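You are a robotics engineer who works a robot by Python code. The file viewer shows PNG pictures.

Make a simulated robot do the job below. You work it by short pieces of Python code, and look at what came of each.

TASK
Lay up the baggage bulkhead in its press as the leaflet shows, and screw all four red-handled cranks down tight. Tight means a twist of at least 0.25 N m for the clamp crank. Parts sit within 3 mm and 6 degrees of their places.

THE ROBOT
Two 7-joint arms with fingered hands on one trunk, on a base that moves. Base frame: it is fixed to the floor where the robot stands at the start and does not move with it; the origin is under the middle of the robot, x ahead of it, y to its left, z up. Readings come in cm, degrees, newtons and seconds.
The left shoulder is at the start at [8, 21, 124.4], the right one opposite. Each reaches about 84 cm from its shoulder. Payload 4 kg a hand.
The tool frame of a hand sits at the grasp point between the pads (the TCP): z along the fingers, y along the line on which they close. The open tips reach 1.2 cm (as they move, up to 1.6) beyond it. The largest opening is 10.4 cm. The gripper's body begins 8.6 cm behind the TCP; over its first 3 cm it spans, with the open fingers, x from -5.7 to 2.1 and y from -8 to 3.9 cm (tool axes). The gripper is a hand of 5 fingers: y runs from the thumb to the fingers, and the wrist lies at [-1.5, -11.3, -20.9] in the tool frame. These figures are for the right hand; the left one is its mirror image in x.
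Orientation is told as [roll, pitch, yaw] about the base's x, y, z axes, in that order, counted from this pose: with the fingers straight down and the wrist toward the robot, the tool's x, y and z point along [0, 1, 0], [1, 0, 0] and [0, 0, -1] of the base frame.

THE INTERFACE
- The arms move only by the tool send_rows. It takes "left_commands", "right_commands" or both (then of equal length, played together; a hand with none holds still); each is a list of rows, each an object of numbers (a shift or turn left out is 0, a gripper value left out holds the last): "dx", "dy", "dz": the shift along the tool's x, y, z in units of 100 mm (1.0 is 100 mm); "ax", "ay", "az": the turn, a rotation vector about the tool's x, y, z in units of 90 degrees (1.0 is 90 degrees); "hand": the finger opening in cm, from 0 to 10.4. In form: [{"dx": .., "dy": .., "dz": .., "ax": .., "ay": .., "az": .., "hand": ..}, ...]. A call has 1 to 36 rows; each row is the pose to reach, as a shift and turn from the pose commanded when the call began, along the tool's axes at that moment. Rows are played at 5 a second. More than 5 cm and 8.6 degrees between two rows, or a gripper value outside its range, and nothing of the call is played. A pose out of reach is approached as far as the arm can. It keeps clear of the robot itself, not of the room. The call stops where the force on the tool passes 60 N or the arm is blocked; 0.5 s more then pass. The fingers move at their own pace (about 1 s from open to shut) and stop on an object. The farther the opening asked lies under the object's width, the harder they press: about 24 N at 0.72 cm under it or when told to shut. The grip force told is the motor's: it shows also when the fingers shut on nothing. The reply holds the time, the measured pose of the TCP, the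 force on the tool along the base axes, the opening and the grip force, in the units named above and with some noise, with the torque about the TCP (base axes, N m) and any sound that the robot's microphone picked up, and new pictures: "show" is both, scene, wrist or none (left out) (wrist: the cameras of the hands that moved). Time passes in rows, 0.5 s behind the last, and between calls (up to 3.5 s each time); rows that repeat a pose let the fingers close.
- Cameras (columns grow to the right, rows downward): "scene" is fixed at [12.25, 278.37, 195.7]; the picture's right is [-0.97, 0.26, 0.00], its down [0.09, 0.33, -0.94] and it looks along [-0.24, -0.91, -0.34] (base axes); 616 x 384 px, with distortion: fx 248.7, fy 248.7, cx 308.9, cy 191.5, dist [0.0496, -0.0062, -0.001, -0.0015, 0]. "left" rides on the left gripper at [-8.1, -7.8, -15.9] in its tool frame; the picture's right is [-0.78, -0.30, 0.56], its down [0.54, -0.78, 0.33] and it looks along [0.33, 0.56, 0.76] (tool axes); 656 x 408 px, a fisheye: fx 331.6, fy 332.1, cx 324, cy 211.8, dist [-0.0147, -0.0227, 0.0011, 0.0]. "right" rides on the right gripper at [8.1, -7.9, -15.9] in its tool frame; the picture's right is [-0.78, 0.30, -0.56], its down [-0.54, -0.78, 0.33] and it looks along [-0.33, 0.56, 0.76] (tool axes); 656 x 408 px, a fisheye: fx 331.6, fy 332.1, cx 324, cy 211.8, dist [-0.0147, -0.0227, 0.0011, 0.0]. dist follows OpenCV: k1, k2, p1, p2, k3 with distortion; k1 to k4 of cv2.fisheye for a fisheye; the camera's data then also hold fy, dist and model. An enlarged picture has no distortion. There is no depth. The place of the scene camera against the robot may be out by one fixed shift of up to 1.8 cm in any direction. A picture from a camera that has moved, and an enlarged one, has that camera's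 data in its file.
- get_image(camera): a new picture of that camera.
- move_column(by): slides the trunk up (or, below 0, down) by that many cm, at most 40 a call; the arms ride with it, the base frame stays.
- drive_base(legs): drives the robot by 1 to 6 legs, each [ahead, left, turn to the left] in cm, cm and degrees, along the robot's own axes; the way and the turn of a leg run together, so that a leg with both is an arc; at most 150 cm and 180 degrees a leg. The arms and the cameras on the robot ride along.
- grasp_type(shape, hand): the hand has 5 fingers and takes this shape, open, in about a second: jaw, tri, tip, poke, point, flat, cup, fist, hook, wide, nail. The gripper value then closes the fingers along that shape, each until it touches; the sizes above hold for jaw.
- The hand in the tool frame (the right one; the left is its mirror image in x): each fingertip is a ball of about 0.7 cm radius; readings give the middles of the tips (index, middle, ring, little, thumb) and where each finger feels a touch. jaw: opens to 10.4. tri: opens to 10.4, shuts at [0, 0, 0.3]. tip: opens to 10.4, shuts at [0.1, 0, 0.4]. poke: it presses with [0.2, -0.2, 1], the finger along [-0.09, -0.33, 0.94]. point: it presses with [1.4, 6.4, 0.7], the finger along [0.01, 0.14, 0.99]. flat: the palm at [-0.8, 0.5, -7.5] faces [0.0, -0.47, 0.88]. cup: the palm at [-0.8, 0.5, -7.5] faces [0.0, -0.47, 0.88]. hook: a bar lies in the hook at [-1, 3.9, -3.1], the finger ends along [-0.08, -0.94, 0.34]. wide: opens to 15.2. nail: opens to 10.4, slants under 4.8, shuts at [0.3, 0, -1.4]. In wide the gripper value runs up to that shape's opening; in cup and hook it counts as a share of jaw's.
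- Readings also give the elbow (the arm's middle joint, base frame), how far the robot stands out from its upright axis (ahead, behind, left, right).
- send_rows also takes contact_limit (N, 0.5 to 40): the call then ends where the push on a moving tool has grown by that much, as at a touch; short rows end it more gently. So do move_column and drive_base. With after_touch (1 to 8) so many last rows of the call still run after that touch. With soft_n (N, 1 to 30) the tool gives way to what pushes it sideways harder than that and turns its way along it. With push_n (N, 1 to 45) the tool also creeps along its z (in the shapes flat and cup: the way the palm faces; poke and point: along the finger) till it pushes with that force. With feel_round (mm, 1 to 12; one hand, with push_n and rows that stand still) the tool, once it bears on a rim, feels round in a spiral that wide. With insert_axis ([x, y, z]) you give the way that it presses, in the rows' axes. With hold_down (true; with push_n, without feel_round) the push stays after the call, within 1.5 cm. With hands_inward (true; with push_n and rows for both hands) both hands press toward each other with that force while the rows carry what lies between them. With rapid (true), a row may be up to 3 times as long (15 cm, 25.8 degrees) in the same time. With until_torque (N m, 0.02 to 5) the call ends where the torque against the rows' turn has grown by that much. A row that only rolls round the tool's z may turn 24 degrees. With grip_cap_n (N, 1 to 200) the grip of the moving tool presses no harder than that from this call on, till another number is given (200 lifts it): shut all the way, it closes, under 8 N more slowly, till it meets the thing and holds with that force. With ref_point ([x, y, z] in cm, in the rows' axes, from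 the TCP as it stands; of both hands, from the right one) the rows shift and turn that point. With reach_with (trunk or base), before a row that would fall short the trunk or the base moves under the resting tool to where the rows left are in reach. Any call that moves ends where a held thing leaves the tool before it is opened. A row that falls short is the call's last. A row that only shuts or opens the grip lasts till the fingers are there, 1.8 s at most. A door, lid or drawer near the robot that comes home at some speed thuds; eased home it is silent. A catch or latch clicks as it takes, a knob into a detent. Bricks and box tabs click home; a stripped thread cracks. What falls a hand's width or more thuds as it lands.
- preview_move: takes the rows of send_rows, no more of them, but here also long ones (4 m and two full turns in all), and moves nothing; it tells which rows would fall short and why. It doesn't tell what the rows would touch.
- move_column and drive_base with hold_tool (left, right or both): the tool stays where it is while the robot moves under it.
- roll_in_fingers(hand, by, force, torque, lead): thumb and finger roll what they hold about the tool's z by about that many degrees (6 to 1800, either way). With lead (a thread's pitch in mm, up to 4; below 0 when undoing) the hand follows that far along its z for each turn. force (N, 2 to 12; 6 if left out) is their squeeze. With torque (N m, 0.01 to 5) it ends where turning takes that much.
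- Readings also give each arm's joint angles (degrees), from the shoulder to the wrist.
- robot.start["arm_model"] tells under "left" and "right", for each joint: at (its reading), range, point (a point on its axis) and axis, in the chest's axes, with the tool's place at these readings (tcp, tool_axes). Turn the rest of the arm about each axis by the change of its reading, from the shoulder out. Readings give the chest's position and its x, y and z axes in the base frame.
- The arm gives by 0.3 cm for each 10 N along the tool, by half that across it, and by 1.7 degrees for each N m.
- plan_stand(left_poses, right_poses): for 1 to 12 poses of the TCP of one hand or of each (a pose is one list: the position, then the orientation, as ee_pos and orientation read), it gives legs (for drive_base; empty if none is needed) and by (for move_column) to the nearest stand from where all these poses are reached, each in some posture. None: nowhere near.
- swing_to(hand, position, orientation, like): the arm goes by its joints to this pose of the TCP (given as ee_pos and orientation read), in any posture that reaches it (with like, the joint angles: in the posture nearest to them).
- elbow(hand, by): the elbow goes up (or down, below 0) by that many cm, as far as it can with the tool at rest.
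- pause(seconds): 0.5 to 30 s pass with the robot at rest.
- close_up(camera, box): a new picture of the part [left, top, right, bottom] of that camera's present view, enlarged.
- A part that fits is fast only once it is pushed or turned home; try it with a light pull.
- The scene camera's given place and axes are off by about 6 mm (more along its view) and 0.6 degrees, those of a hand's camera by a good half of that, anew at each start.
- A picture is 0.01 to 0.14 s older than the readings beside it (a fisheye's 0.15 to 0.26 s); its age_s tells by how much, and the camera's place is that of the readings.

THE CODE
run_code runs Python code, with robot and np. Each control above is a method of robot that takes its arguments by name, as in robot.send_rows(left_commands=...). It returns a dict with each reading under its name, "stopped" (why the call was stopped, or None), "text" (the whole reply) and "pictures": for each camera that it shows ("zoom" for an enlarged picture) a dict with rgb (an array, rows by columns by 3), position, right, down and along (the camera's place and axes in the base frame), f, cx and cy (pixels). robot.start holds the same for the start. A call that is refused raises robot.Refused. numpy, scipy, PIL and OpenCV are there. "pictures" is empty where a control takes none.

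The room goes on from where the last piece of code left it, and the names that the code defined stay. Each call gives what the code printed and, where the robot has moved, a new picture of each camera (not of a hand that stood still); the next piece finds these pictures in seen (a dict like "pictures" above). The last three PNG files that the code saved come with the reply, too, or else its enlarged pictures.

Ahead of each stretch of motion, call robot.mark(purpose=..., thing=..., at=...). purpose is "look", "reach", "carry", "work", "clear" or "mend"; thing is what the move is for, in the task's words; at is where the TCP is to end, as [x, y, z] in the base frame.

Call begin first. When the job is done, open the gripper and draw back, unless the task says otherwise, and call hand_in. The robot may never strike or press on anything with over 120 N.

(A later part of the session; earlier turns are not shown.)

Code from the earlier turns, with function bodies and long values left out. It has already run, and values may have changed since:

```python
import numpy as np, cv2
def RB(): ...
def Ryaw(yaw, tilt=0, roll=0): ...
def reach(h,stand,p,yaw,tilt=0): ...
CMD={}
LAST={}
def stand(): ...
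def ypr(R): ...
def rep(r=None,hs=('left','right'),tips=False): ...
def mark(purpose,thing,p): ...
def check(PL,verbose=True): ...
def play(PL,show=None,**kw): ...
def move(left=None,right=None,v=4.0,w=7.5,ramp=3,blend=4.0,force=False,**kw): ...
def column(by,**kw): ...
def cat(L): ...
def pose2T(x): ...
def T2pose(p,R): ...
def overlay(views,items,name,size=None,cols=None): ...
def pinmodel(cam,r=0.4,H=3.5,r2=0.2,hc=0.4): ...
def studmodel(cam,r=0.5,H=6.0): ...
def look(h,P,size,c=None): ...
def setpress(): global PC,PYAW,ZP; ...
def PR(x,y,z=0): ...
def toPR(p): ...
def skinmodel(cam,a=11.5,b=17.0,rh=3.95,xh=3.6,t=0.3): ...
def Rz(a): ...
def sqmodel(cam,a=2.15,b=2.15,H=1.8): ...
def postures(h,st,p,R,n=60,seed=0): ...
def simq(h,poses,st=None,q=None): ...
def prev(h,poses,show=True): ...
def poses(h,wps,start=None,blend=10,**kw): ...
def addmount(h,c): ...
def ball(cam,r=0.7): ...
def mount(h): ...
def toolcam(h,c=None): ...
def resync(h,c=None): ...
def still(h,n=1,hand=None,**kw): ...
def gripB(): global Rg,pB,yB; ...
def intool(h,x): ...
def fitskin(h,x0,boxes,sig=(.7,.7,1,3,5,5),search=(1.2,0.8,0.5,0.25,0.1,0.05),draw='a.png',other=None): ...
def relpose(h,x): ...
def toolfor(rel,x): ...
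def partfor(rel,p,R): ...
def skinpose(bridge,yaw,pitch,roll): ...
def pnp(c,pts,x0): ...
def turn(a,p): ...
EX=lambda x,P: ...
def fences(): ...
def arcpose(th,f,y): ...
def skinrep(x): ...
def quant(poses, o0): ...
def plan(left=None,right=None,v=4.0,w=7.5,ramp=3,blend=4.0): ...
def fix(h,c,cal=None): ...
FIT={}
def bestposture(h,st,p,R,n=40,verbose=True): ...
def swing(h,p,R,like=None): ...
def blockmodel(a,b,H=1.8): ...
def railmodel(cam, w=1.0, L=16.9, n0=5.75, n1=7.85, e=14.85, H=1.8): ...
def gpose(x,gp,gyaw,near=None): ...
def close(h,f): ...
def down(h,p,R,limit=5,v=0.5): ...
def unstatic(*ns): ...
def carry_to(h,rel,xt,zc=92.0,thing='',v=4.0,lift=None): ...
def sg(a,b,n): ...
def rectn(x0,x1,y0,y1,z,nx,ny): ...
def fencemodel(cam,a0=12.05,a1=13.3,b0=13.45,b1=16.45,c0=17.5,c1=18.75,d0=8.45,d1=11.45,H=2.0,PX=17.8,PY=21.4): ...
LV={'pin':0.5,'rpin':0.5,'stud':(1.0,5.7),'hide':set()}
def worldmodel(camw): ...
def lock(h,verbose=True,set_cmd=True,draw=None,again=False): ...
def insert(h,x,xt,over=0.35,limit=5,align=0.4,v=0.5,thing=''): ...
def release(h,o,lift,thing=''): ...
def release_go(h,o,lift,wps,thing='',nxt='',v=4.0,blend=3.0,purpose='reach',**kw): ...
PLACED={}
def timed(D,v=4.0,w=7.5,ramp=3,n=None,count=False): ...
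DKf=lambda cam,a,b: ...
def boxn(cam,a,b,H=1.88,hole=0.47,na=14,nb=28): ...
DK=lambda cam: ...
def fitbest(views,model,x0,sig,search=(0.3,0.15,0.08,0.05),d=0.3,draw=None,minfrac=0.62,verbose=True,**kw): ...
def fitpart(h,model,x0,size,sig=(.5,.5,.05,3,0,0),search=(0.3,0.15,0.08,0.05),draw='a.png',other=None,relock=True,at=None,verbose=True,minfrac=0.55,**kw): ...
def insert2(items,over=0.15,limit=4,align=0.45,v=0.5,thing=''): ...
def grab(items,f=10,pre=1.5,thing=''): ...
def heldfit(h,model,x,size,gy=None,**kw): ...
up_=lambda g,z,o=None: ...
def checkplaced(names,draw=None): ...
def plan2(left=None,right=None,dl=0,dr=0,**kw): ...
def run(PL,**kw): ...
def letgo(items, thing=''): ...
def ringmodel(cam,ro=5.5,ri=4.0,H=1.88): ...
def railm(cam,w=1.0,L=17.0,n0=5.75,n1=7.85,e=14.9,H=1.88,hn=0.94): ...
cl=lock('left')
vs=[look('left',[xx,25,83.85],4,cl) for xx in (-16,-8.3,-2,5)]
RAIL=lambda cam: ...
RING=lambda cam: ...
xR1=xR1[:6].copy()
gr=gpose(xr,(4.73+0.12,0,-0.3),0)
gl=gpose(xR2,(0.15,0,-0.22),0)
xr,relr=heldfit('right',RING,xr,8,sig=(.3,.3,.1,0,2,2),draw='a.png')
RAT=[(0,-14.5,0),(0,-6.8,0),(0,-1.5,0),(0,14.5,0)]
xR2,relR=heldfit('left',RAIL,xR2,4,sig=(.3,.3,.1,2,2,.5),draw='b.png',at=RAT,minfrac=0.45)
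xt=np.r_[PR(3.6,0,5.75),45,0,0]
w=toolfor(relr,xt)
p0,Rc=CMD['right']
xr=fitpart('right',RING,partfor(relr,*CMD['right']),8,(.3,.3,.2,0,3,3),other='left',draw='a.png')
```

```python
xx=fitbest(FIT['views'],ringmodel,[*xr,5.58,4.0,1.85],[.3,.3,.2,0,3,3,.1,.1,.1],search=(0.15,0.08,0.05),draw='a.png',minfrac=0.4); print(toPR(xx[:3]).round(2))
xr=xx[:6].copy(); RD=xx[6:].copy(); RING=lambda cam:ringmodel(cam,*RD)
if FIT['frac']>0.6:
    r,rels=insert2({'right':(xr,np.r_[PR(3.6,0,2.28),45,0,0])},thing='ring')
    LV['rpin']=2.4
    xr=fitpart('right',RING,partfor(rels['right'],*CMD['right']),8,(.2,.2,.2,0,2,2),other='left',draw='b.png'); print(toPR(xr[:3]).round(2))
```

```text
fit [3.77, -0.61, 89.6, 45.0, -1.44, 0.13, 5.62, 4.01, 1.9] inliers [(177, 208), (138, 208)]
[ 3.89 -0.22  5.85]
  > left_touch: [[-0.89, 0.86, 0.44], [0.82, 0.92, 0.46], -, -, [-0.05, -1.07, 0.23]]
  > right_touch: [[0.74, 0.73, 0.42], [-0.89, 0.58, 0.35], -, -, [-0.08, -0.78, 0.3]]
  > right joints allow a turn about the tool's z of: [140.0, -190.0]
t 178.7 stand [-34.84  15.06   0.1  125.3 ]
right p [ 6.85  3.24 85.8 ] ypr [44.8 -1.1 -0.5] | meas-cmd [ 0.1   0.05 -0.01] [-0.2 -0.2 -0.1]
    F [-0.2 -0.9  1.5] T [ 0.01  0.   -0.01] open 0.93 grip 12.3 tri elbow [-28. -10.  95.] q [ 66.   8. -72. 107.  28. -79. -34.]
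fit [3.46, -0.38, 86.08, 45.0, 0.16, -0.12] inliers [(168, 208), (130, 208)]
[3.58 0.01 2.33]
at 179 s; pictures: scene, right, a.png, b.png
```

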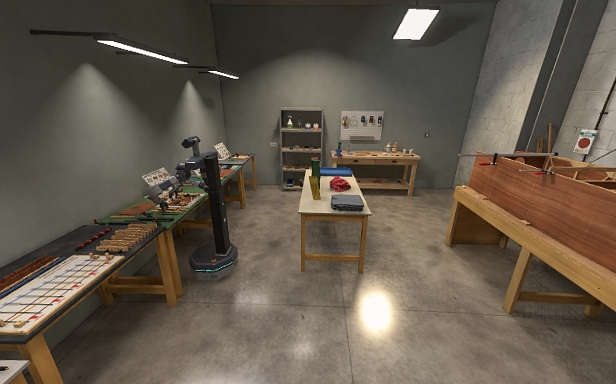

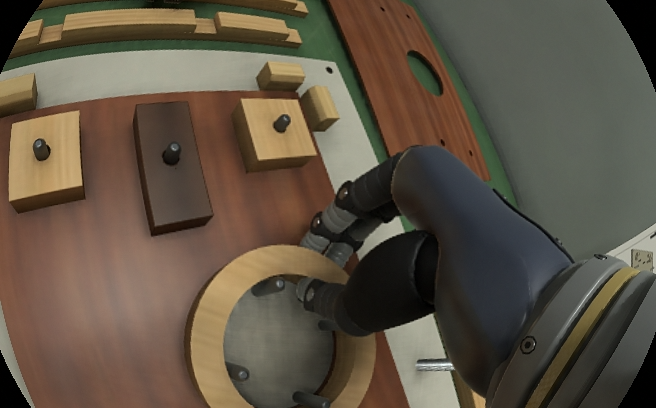

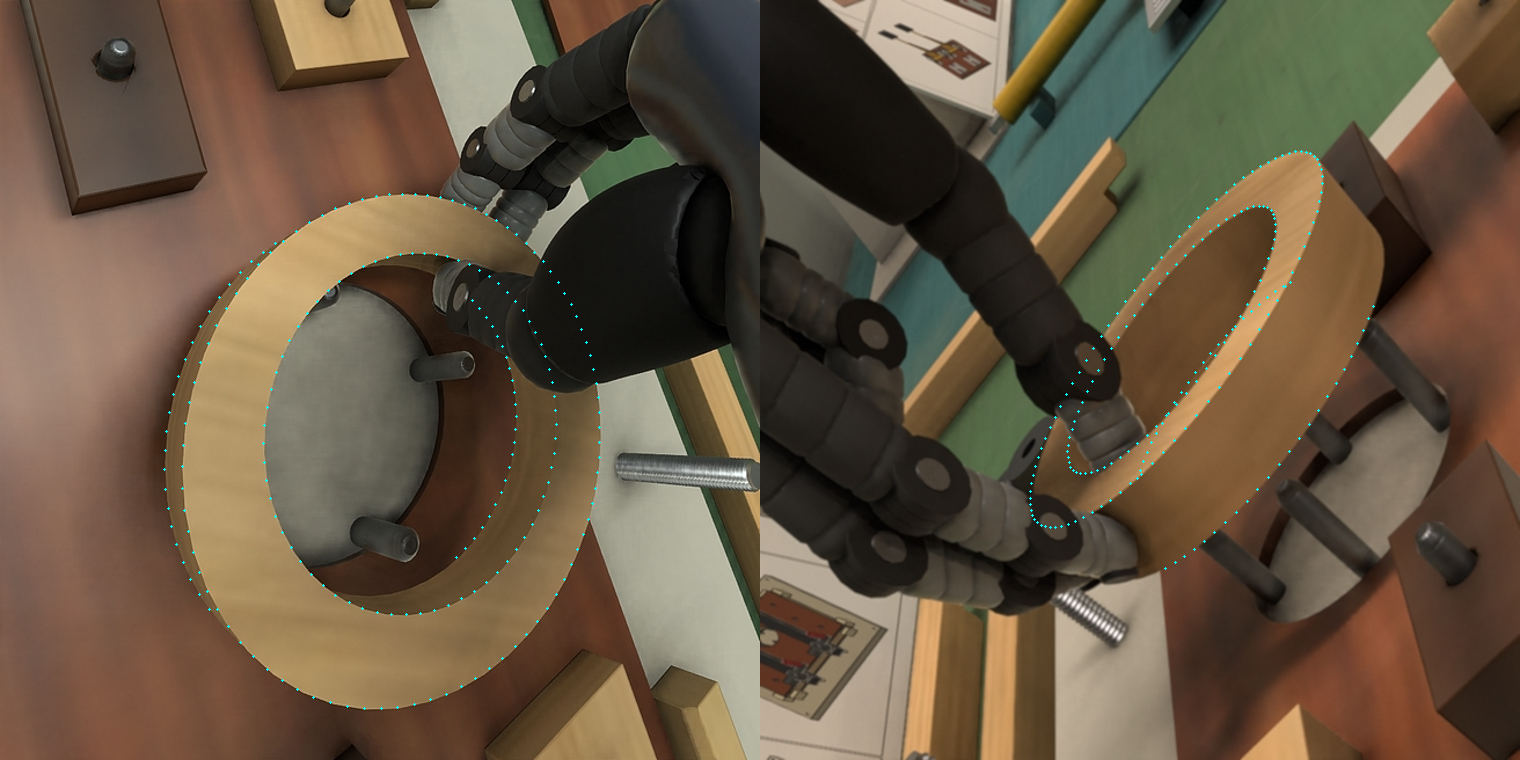

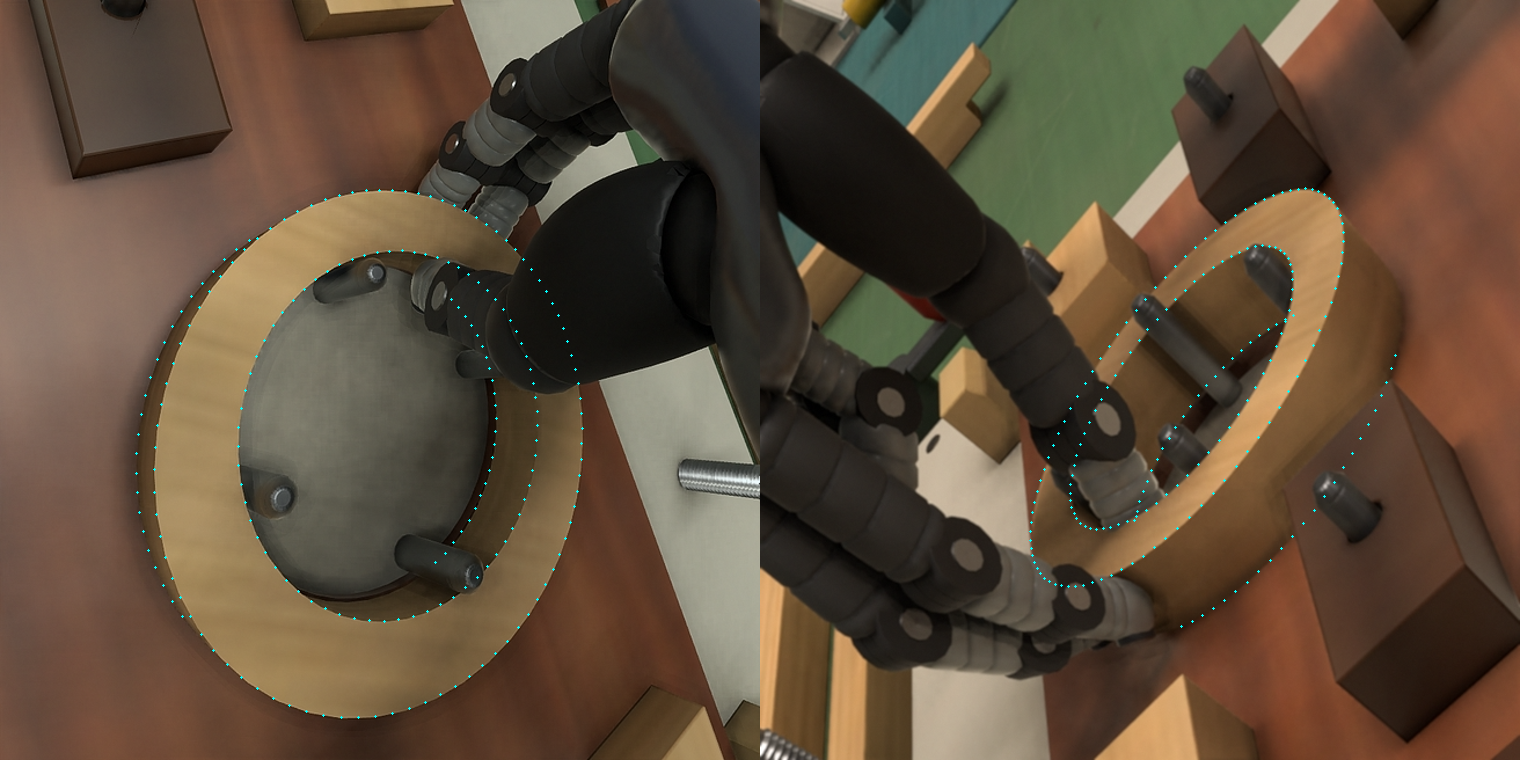

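```python
g=CMD['right']; letgo({'right':(g,1.6)},'ring'); PLACED['ring']=xr.copy()
xR2[4]=0.3; relR=relpose('left',xR2)
xt=np.r_[PR(-10.66,0,5.0),PYAW,0,0]; w=toolfor(relR,xt); p0,Rc=CMD['left']
Lw=[(p0+[0,-0.3,9.2],Rc),(w[0]+[0,1.5,4.0],w[1]),w]
Rw=[up_(g,6,2.15),(np.array([11,0,93.0]),Ryaw(80),3.0)]
PL=plan2(Lw,Rw,v=3.5,blend=3); print(len(PL['left']),check(PL)); print(simq('left',PL['left'])[::3].round())
for q in PL['left'][::2]:
    xx=partfor(relR,q[0],q[1]); p,Q=pose2T(xx); print((p+Q@[0,17,-1.9]).round(1),(p+Q@[0,-17,-1.9]).round(1))
```

```text
20 True
[[ -14.   63.  119.   26.    0.   61.   76. -121.   98.  109.  -41.  -69.]
 [ -14.   63.  125.   31.    0.   61.   88. -116.  110.  109.  -39.  -52.]
 [ -10.   61.  124.   23.    0.   51.   86. -120.  124.   52.  -33.   26.]
 [  -7.   54.  111.   18.    0.   38.   59. -113.  129.   21.  -72.   59.]
 [  -7.   40.  103.   12.    0.    6.   42.  -98.  120.    6. -103.   80.]
 [  -4.   27.  109.    0.    0.  -27.   56.  -90.   99.   23. -115.  116.]
 [  -5.   26.  108.    5.    0.  -31.   54.  -90.   92.   21. -110.  118.]]
[18.5 29.7 83.3] [-15.5  31.3  83.1]
[18.5 29.5 88.9] [-15.5  31.1  88.7]
[16.6 29.2 91.4] [-16.9  23.6  91.2]
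[13.5 28.8 91.3] [-17.6  15.   91.1]
[ 9.4 27.9 91.2] [-17.3   6.9  91. ]
[ 4.5 26.4 91.1] [-16.2  -0.6  91. ]
[-1.1 24.  91. ] [-14.5  -7.2  90.9]
[-7.  20.7 90.9] [-12.3 -12.9  90.9]
[-10.7  17.2  88.4] [-10.8 -16.8  88.4]
[-10.7  16.7  86.9] [-10.8 -17.3  86.9]
at 180 s; pictures: scene, right
```

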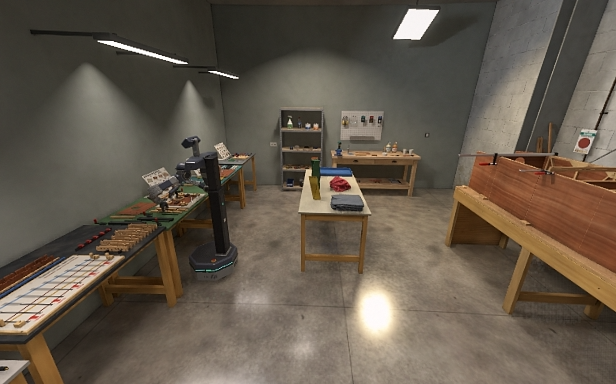

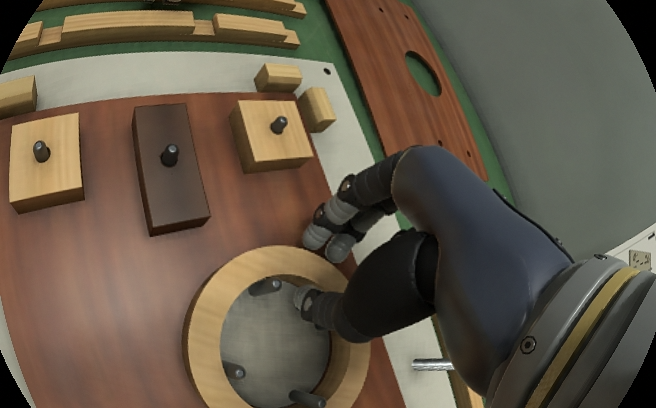

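```python
st0=stand()
for st in [(-35,15,0,125.2),(-42,3,0,125.2),(-44,0,0,125.2),(-42,-3,0,125.2)]:
    D=np.array([st[0]-st0[0],st[1]-st0[1],0])
    wtop=(w[0]+[0,0,4.0]-D,w[1])
    ps=poses('left',[(p0+[0,-0.3,9.2],Rc),wtop],blend=3); s1=simq('left',ps,st0); q=np.radians(s1[-1,5:])
    seq=[('down',[w,up_(w,-2.7)]),('R1',[up_(w,4),(np.array([-6,24.8,91]),Ryaw(-90)),(np.array([-6,24.8,83.6]),Ryaw(-90))]),('far',[(np.array([-6,24.8,92.5]),Ryaw(-90)),(PR(10.5,-4.5,9),Ryaw(0)),(PR(10.5,-4.5,2),Ryaw(0))])]
    print(st,'carry min margin',s1[:,3].min().round(),s1[-1].round()); start=up_(w,4)
    for nm,wp in seq:
        ps=poses('left',wp,start=start,blend=3); s=simq('left',ps,st,q); q=np.radians(s[-1,5:]); start=wp[-1]; print('   ',nm,s[:,3].min().round(),s[:,4].max().round(1),s[-1].round())
    for nm,p,yaw in [('C1',(21,-11,83.6),0),('C2',(26.7,-16,83.6),0),('cR',PR(-3.3,-16,2),90),('cMR',PR(-3.3,-6.8,2),90),('cML',PR(-3.3,6.8,2),90),('cL',PR(-3.3,16,2),90)]:
        m,qq=reach('right',st,np.array(p),yaw); print('    right',nm,m,np.degrees(qq).round())
```

```text
(-35, 15, 0, 125.2) carry min margin 0.0 [  -4.   25.  110.    0.    0.  -31.   58.  -87.   95.   26. -115.  118.]
    down 1.0 0.0 [  -5.   26.  107.    9.    0.  -30.   53.  -94.   89.   21. -106.  121.]
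    R1 0.0 0.0 [  -4.   55.  128.    0.    0.   38.   91. -147.  111.  -46.    3.  105.]
    far 0.0 0.0 [  -4.   18.  128.    0.    0.  -40.   92. -147.   57.   83.  -51.  112.]
    right C1 52 [ 45.  26. -49.  82.  17. -63.   5.]
    right C2 58 [ 39.  38. -43.  64.  26. -57.  -1.]
    right cR 10 [ 97.  53. -97.  94.  89. -87. -92.]
    right cMR 9 [ 98.  31. -94. 104.  69. -97. -81.]
    right cML 12 [   7.   -1.   -9.  110.   38. -103.  -77.]
    right cL 34 [  41.   61. -113.  106.   69.  -43.  -22.]
(-42, 3, 0, 125.2) carry min margin 2.0 [  -8.   40.  103.    2.    0.    6.   41.  -92.  115.    4. -113.   91.]
    down 4.0 0.0 [ -17.   30.  101.   13.    0.   13.   37. -104.  108.   -2. -102.   95.]
    R1 0.0 0.0 [ -16.   48.  130.    0.    0.   51.   95. -147.   94.  -11.   29.   61.]
    far 0.0 0.0 [  -6.   15.  130.    0.    0.  -20.   96. -147.   70.   69.  -43.  114.]
    right C1 56 [ 20.  40. -50.  64.  13. -59.  28.]
    right C2 44 [ 17.  49. -45.  46.  22. -51.  18.]
    right cR 22 [ 71.  32. -76.  93.  68. -93. -77.]
    right cMR 23 [ 53.  22. -66.  96.  56. -92. -68.]
    right cML 46 [ 30.  37. -79.  91.  61. -69. -42.]
    right cL 57 [ 10.  47. -79.  80.  63. -58. -29.]
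(-44, 0, 0, 125.2) carry min margin 6.0 [  -8.   44.  104.    6.    0.   17.   43.  -97.  118.    6. -109.   89.]
    down 8.0 0.0 [ -19.   31.  103.   18.    0.   23.   40. -109.  111.    0.  -97.   94.]
    R1 0.0 0.0 [ -18.   45.  130.    0.    0.   52.   95. -147.   87.  -10.   36.   59.]
    far 0.0 0.0 [  -7.   15.  130.    0.    0.  -15.   96. -147.   71.   67.  -40.  112.]
    right C1 55 [ 13.  45. -49.  57.  14. -57.  32.]
    right C2 35 [ 10.  54. -44.  37.  22. -48.  20.]
    right cR 27 [ 62.  35. -75.  90.  70. -88. -72.]
    right cMR 31 [ 46.  30. -69.  92.  61. -84. -61.]
    right cML 51 [ 21.  43. -78.  84.  65. -64. -39.]
    right cL 59 [  2.  50. -75.  71.  66. -56. -31.]
(-42, -3, 0, 125.2) carry min margin 6.0 [ -12.   46.  101.    6.    0.   28.   36. -105.  125.   -2. -109.   83.]
    down 7.0 0.0 [ -20.   31.  102.   18.    0.   37.   36. -120.  117.   -6.  -97.   91.]
    R1 0.0 0.0 [ -19.   44.  130.    0.    0.   58.   95. -147.   88.  -13.   39.   57.]
    far 1.0 0.0 [  -5.   15.  131.    2.    0.   -9.   97. -145.   79.   58.  -43.  118.]
    right C1 55 [ 11.  43. -51.  61.  11. -60.  37.]
    right C2 43 [ 10.  50. -46.  45.  18. -52.  27.]
    right cR 21 [ 59.  24. -68.  96.  59. -94. -71.]
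    right cMR 28 [ 39.  22. -62.  95.  53. -87. -60.]
    right cML 53 [ 17.  43. -78.  84.  62. -62. -33.]
    right cL 61 [ -4.  52. -76.  71.  65. -54. -25.]
at 180 s; pictures: none, as the robot has not moved
```

```python
for by in (9,12):
    st=(st0[0],st0[1],st0[2],st0[3]+by); q=np.radians(LAST['left_joint angles']); start=(p0+[0,0,by],Rc)
    seq=[('carry',[up_(w,4),w]),('down',[up_(w,-2.7)]),('R1',[up_(w,4),(np.array([-6,24.8,91]),Ryaw(-90)),(np.array([-6,24.8,83.6]),Ryaw(-90))]),('far',[(np.array([-6,24.8,92.5]),Ryaw(-90)),(PR(10.5,-4.5,9),Ryaw(0)),(PR(10.5,-4.5,2),Ryaw(0))])]
    print(by)
    for nm,wp in seq:
        ps=poses('left',wp,start=start,blend=3); s=simq('left',ps,st,q); q=np.radians(s[-1,5:]); start=wp[-1]; print('   ',nm,s[:,3].min().round(),s[:,4].max().round(1),s[-1].round())
    for nm,p,yaw in [('C1',(21,-11,83.6),0),('C2',(26.7,-16,83.6),0),('cR',PR(-3.3,-16,2),90),('cMR',PR(-3.3,-6.8,2),90),('cML',PR(-3.3,6.8,2),90),('cL',PR(-3.3,16,2),90)]:
        m,qq=reach('right',st,np.array(p),yaw); print('    right',nm,m,np.degrees(qq).round())
```

```text
9
    carry 13.0 0.0 [ -33.   29.  106.   17.    0.   61.  -20. -130.   80.  -51.  -82.   75.]
    down 17.0 0.0 [ -32.   29.  106.   17.    0.   61.  -19. -130.   75.  -51.  -78.   79.]
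    R1 0.0 0.0 [  -7.   57.  126.    1.    0.   44.   71. -146.   96.  -77.    9.  121.]
    far 0.0 7.7 [ -23.   26.  106.    0.    7.  -64.   24.   46.   51. -164.   22.  172.]
    right C1 63 [ 44.  23. -50.  68.  16. -46.   3.]
    right C2 47 [ 36.  36. -45.  49.  28. -41.  -5.]
    right cR 3 [  62.   10.  -24.   81.   35. -112. -122.]
    right cMR 9 [  25.   -0.    2.   91.   34. -106. -112.]
    right cML 27 [ -8.  -6.   5.  96.  38. -88. -88.]
    right cL 37 [ -3.  -2. -19.  92.  34. -78. -72.]
12
    carry 9.0 0.0 [ -31.   30.  108.    9.    0.   66.  -18. -138.   75.  -48.  -80.   80.]
    down 9.0 0.0 [ -31.   30.  108.    9.    0.   67.  -18. -138.   69.  -49.  -76.   84.]
    R1 1.0 0.0 [  -9.   57.  125.    3.    0.   47.   64. -144.   90.  -77.   12.  115.]
    far 0.0 0.0 [ -5.  22. 122.  31.   0. -37.  58. -98.  33.  34. -58. 100.]
    right C1 59 [ 42.  23. -50.  61.  16. -40.   3.]
    right C2 39 [ 34.  37. -45.  41.  31. -34.  -7.]
    right cR 8 [  58.   10.  -20.   75.   33. -107. -125.]
    right cMR 13 [  24.   -0.    3.   85.   33. -102. -115.]
    right cML 32 [-11.  -6.   8.  90.  38. -83. -91.]
    right cL 42 [ -5.  -2. -16.  87.  35. -73. -76.]
at 180 s; pictures: none, as the robot has not moved
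```

```python
mark('carry','rail',w[0])
cmd0={h:CMD[h] for h in CMD}; z0=stand()[3]
r=column(9)
dz=stand()[3]-z0
for h in CMD: CMD[h]=(cmd0[h][0]+[0,0,dz],cmd0[h][1])
PL=plan2([(w[0]+[0,1.0,4.0],w[1]),w],[(np.array([11,0,93.5]),Ryaw(80),3.0)],v=3.5,blend=3)
for q in PL['left'][::2]:
    xx=partfor(relR,q[0],q[1]); p,Q=pose2T(xx); print((p+Q@[0,17,-1.9]).round(1),(p+Q@[0,-17,-1.9]).round(1))
r=run(PL)
RAT=[(0,-14.5,0),(0,-5,0),(0,6.8,0),(0,14.5,0)]
xR2=fitpart('left',RAIL,partfor(relR,*CMD['left']),4,(.3,.3,.2,1.5,3,1.5),other='right',at=RAT,draw='a.png',minfrac=0.45); print(toPR(xR2[:3]).round(2),xR2[3]-PYAW)
```

```text
> left_touch: [[-0.94, 0.9, 0.45], [0.95, 0.91, 0.4], -, -, [-0.03, -1.12, 0.3]]
t 182.0 stand [-34.84  15.06   0.1  134.26]
left p [ 1.85 30.64 92.48] ypr [-89.9   0.3  -0.3] | meas-cmd [0. 0. 0.] [0. 0. 0.]
    F [ 0.3 -0.7 -0.2] T [0.   0.   0.01] open 1.37 grip 11.4 tri elbow [-14.  62. 128.] q [  61.   75. -122.   96.  110.  -41.  -72.]
right p [ 6.99  3.19 95.3 ] ypr [44.7 -1.2 -0.2] | meas-cmd [0. 0. 0.] [0. 0. 0.]
    F [-1.  -0.6 -0.3] T [-0.03  0.03 -0.01] open 2.07 grip 0.0 tri elbow [-27. -11. 105.] q [ 66.  10. -74. 107.  29. -79. -32.]
[18.2 29.7 91.2] [-15.8  29.9  91. ]
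[16.3 29.4 91.2] [-17.1  22.7  91. ]
[13.1 28.8 91.1] [-17.6  14.3  90.9]
[ 9.1 27.8 91.1] [-17.3   6.3  90.9]
[ 4.2 26.1 91. ] [-16.1  -1.1  90.9]
[-1.2 23.6 90.9] [-14.4  -7.7  90.9]
[-7.  20.3 90.9] [-12.3 -13.3  90.9]
[-10.7  17.   88.4] [-10.8 -17.   88.4]
[-10.7  16.7  86.9] [-10.8 -17.3  86.9]
  > left_touch: [[-0.89, 0.85, 0.34], [0.81, 0.96, 0.35], -, -, [-0.07, -1.15, 0.32]]
  > left joints allow a turn about the tool's z of: [220.0, -70.0]
  > right joints allow a turn about the tool's z of: [160.0, -130.0]
t 186.7 stand [-34.84  15.06   0.1  134.12]
left p [-10.71  -0.16  88.31] ypr [ 2.1  0.3 -0.7] | meas-cmd [ 0.    0.08 -0.05] [-0.1  0.1 -0.5]
    F [-0.2 -0.5 -0.8] T [-0.01 -0.01  0.  ] open 1.36 grip 12.5 tri elbow [-34.  29. 106.] q [  55.  -21. -123.   81.  -53.  -80.   73.]
right p [11.2  -0.08 93.24] ypr [79.9 -0.   0.2] | meas-cmd [ 0.2  -0.08 -0.26] [ 0.   0.2 -0.1]
    F [-0.2 -0.2  0.7] T [-0.02 -0.01 -0.02] open 2.89 grip 0.2 tri elbow [-18. -20. 109.] q [ 50.  35. -65.  81.  65. -81. -66.]
fit [-10.82, -0.41, 88.58, 1.75, 1.29, 0.8] inliers [(74, 86), (99, 109), (42, 142), (26, 97), (89, 185), (60, 140)]
[-10.7   -0.07   4.83] 1.9211302003680581
at 187 s; pictures: scene, right, left, a.png
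```

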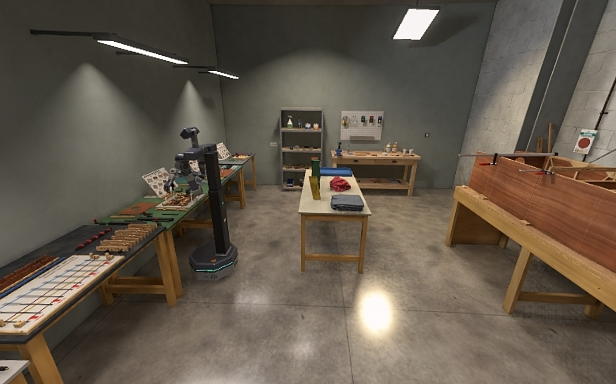

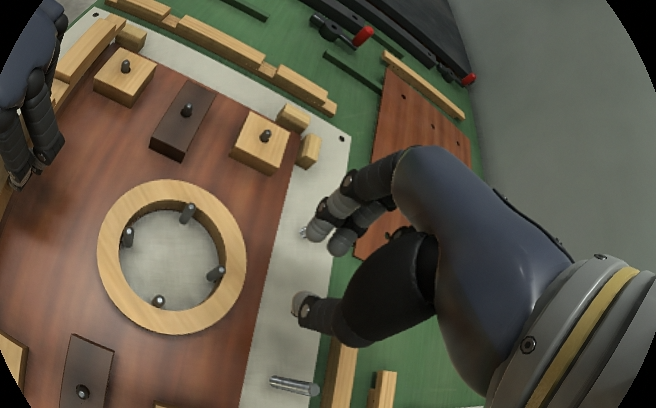

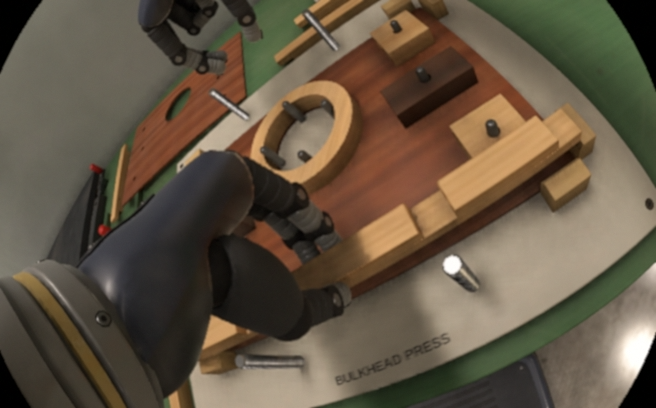

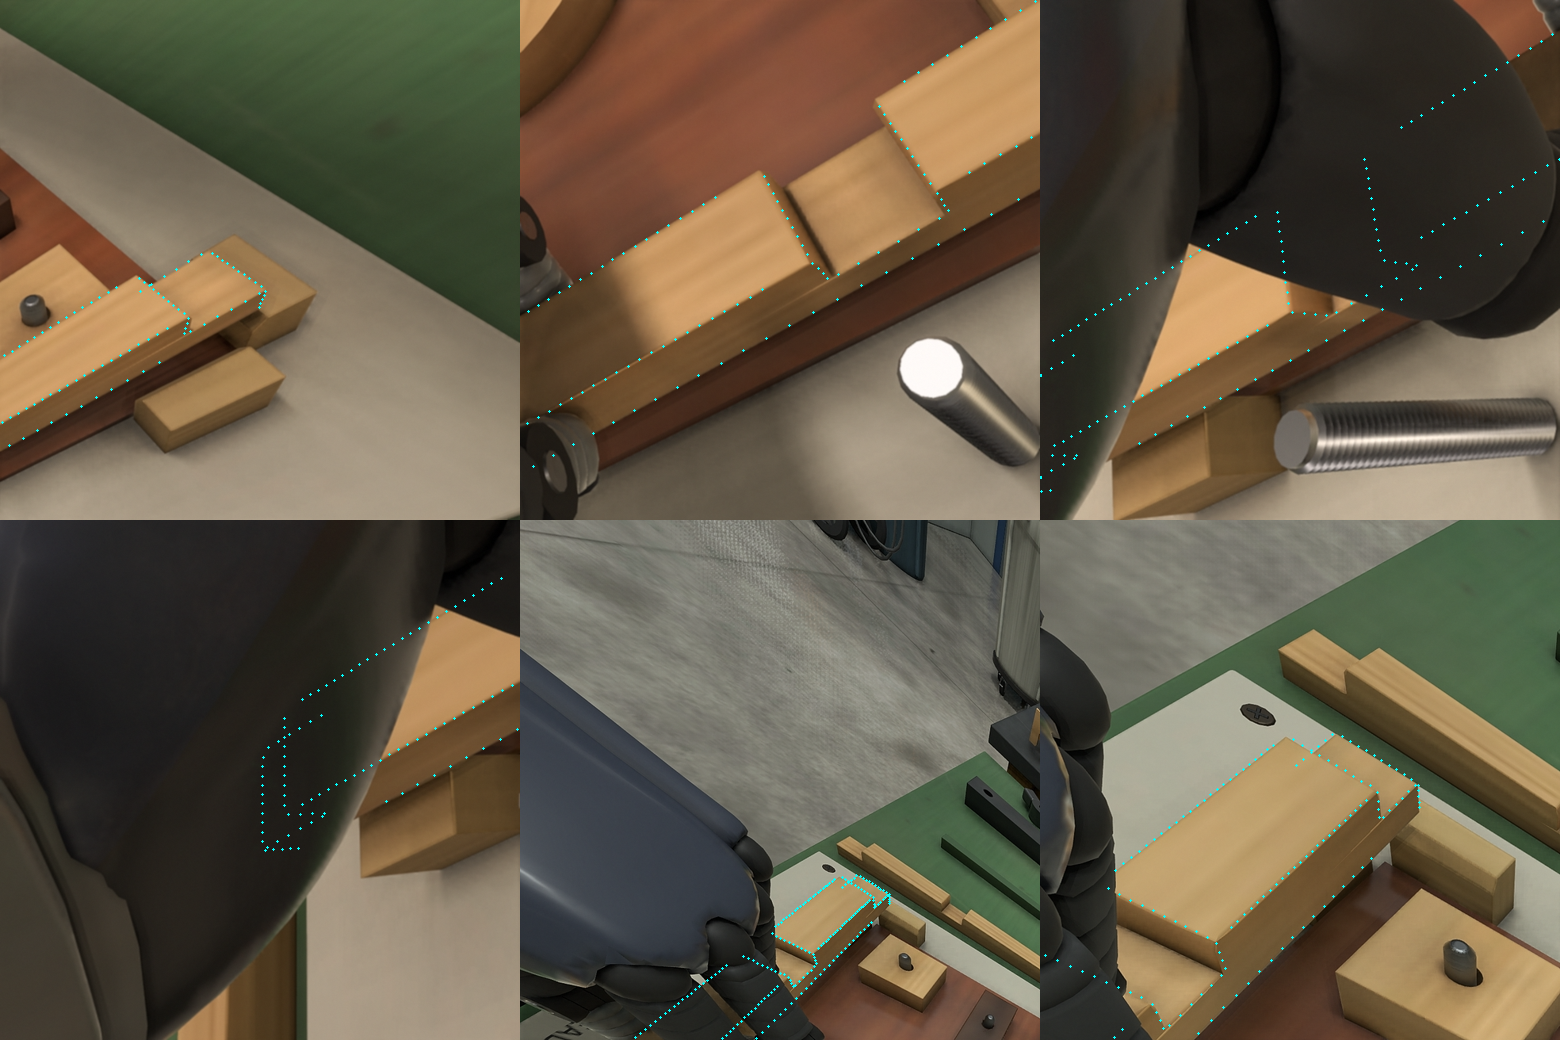

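```python
vs=FIT['views']; xs=fitbest(vs[:4],RAIL,xR2,(.3,.3,.2,1.5,3,1.5),search=(0.15,0.08,0.05),minfrac=0.3); print('single view',toPR(xs[:3]).round(2),xs[3]-PYAW)
checkplaced(['S1','S2','S3','S4','D1','D2'])
def ends(x,L=15,z=-1.86,axis=1):
    p,Q=pose2T(x); v=np.zeros(3); v[axis]=L; return [toPR(p+Q@(s*v+[0,0,z])).round(2).tolist() for s in (1,-1)]
rel=relpose('left',xR2); g=toolfor(rel,np.r_[PR(-10.66,0,4.5),PYAW,0,0]); mark('carry','rail',g[0])
r=move(left=[g],v=1,w=1.2,ramp=1)
xR2=fitpart('left',RAIL,partfor(rel,*CMD['left']),4,(.2,.2,.2,1,2,1),other='right',at=[(0,-14.5,0),(0,-5,0),(0,13,0)],draw='a.png',minfrac=0.45); print(toPR(xR2[:3]).round(2),xR2[3]-PYAW,ends(xR2))
```

```text
fit [-10.82, -0.4, 88.59, 1.75, 1.38, 0.81] inliers [(74, 86), (96, 109), (42, 142), (26, 97)]
single view [-10.7   -0.06   4.83] 1.9204357924954993
S1 [ -7.21 -12.81   2.34] yaw 0.17 frac 0.45 1
S2 [  7.27 -12.7    2.28] yaw 0.17 frac 0.85 1
S3 [-7.17 12.8   2.3 ] yaw -0.15 frac 0.34 2
S4 [ 7.31 12.75  2.27] yaw -0.63 frac 0.4 2
D1 [-0.   11.28  2.43] yaw -0.56 frac 0.38 2
D2 [ -0.2  -11.42   2.5 ] yaw 0.22 frac 0.73 1
  > left_touch: [[-0.83, 0.9, 0.46], [0.78, 0.96, 0.36], -, -, [0.05, -1.08, 0.28]]
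  > left joints allow a turn about the tool's z of: [220.0, -20.0]
t 187.5 stand [-34.84  15.06   0.1  134.15]
left p [-10.65  -0.02  88.07] ypr [ 0.7  1.5 -1.3] | meas-cmd [-0.06  0.14  0.03] [0.1 0.  0.5]
    F [-0.3 -0.1  0.1] T [0.01 0.   0.02] open 1.35 grip 12.4 tri elbow [-34.  30. 106.] q [  52.  -20. -120.   82.  -53.  -78.   73.]
fit [-10.8, -0.28, 88.26, 0.38, 0.18, -0.0] inliers [(79, 89), (95, 106), (34, 113), (81, 152)]
[-10.68   0.06   4.51] 0.5539579700869034 [[-10.83, 15.06, 2.65], [-10.54, -14.94, 2.65]]
at 188 s; pictures: scene, left, a.png
```

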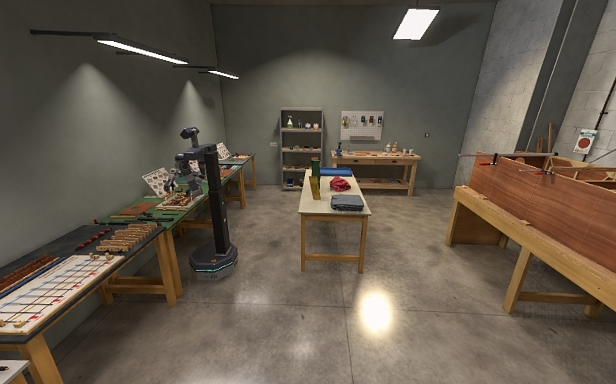

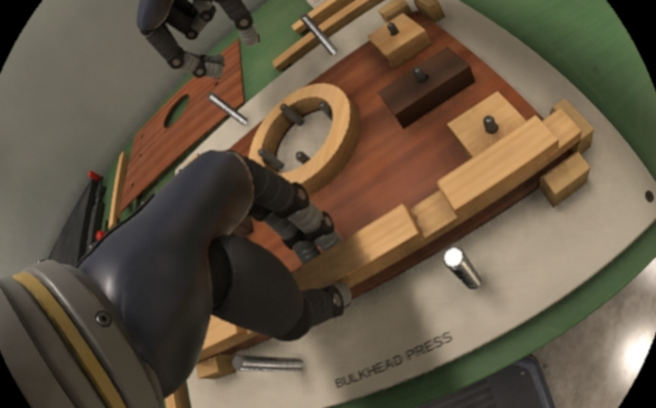

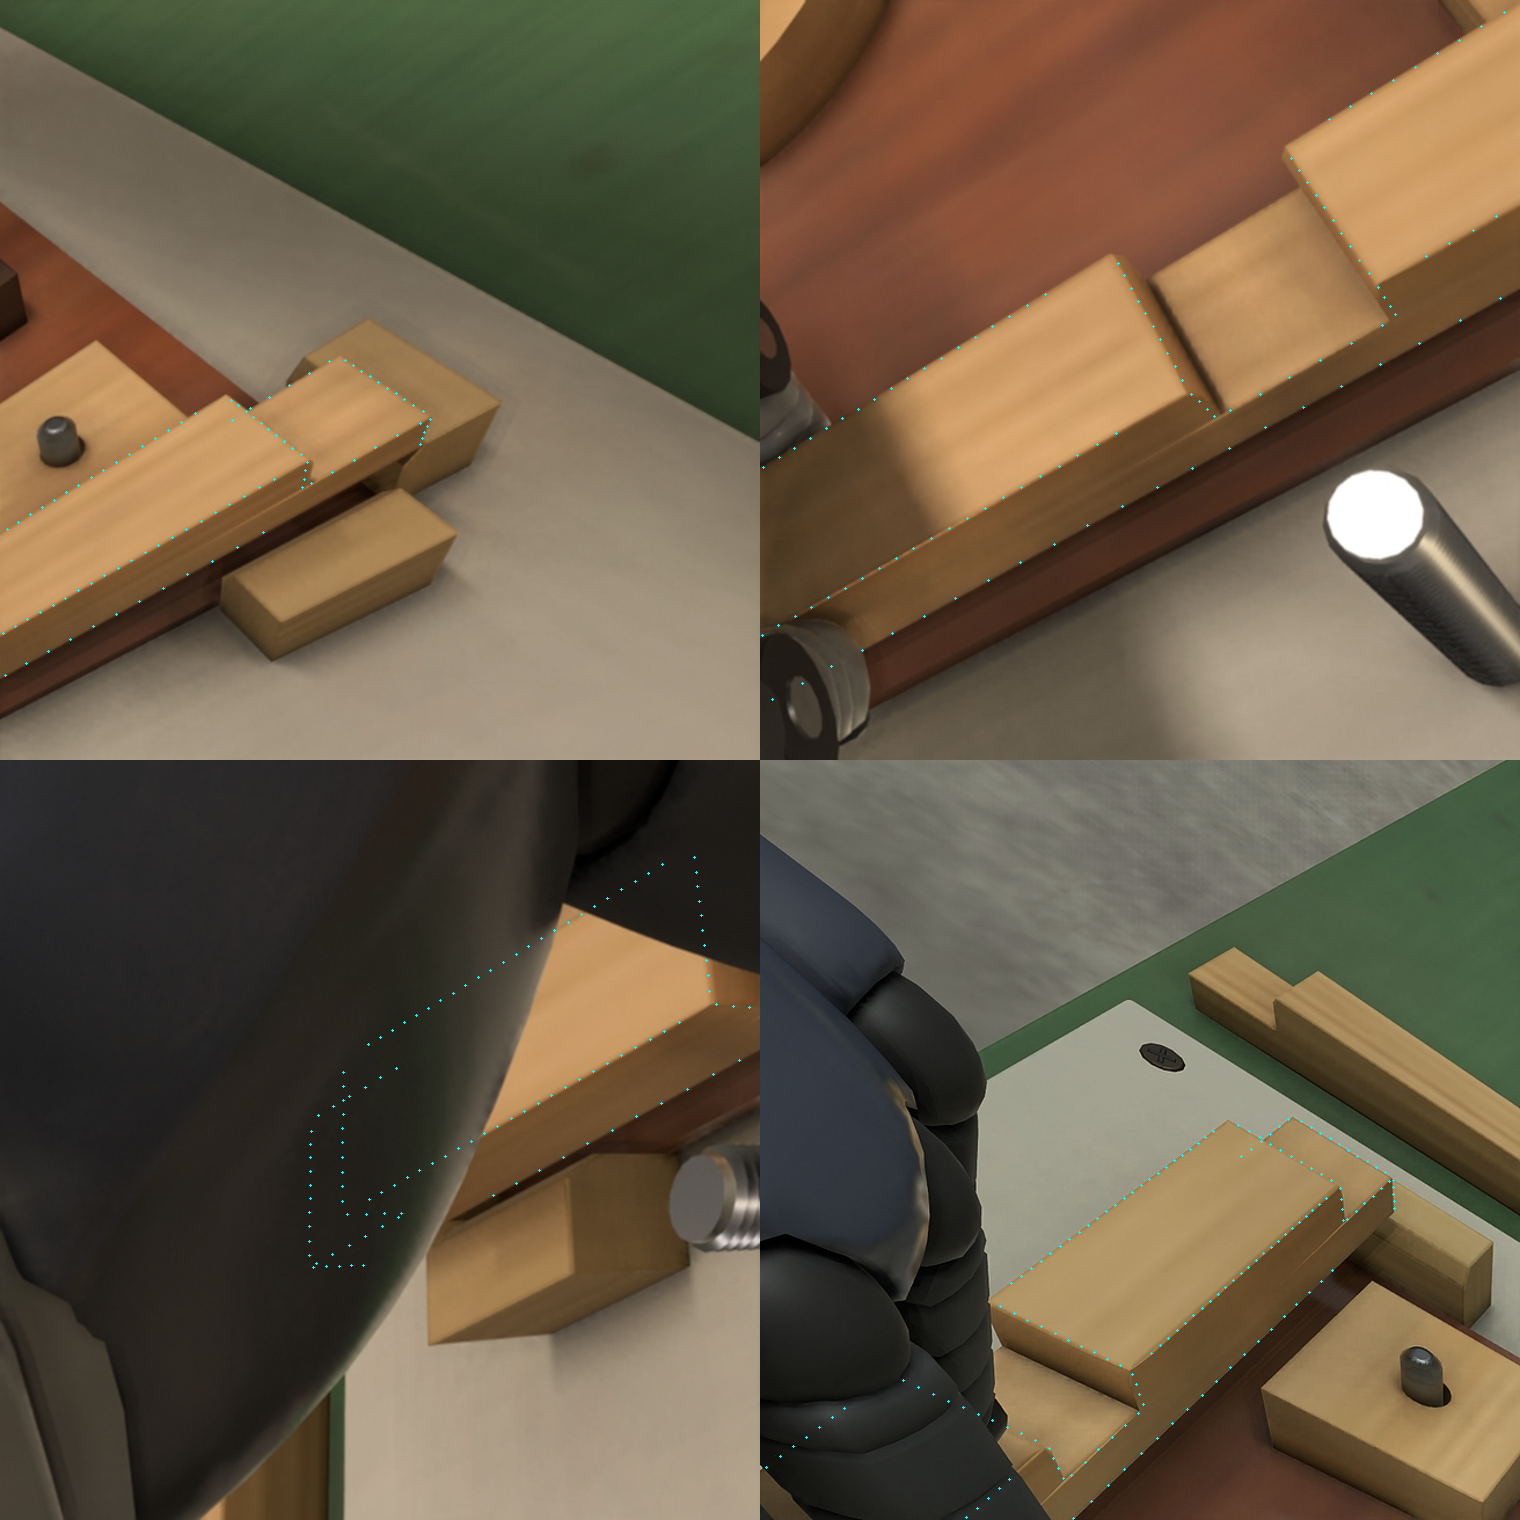

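```python
def railin(h,x,sx,x1=10.63,limit=4):
    rel=relpose(h,x); T=lambda xx,z:toolfor(rel,np.r_[PR(sx*xx,0,z),PYAW,0,0]); z0=x[2]-ZP
    ps=[T(x1,z0-0.1),T(x1,4.25),T(x1-0.02,4.0),T(10.52,3.7),T(10.5,3.3),T(10.5,2.85),T(10.5,2.45),T(10.5,2.12)]
    mark('carry','rail',ps[-1][0]); r=play({h:[(p[0],p[1],0.0) for p in ps]},contact_limit=limit); rep(r,(h,)); return r,rel
r,rel=railin('left',xR2,-1)
xR2=fitpart('left',RAIL,partfor(rel,*CMD['left']),4,(.2,.2,.2,1,2,2),other='right',at=[(0,-14.5,0),(0,-5,0),(0,13,0)],draw='a.png',minfrac=0.45); print(toPR(xR2[:3]).round(2),xR2[3]-PYAW,ends(xR2))
```

```text
> left_touch: [[-0.87, 0.93, 0.42], [0.73, 0.85, 0.44], -, -, [-0.01, -1.15, 0.3]]
  > left joints allow a turn about the tool's z of: [220.0, -20.0]
t 189.5 stand [-34.84  15.06   0.1  134.16]
left p [-10.5   -0.25  85.82] ypr [-0.   1.8 -1.1] | meas-cmd [-0.06 -0.08  0.15] [ 0.2 -0.1 -0.2]
    F [ 0.4 -0.3  2.2] T [0.02 0.01 0.  ] open 1.35 grip 12.0 tri elbow [-34.  30. 105.] q [  53.  -19. -120.   78.  -54.  -74.   76.]
fit [-10.63, -0.38, 86.03, -0.25, -0.04, -0.05] inliers [(74, 89), (96, 107), (32, 115), (100, 146)]
[-10.51  -0.04   2.27] -0.07143434172142599 [[-10.49, 14.96, 0.4], [-10.52, -15.04, 0.42]]
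at 190 s; pictures: scene, left, a.png
```

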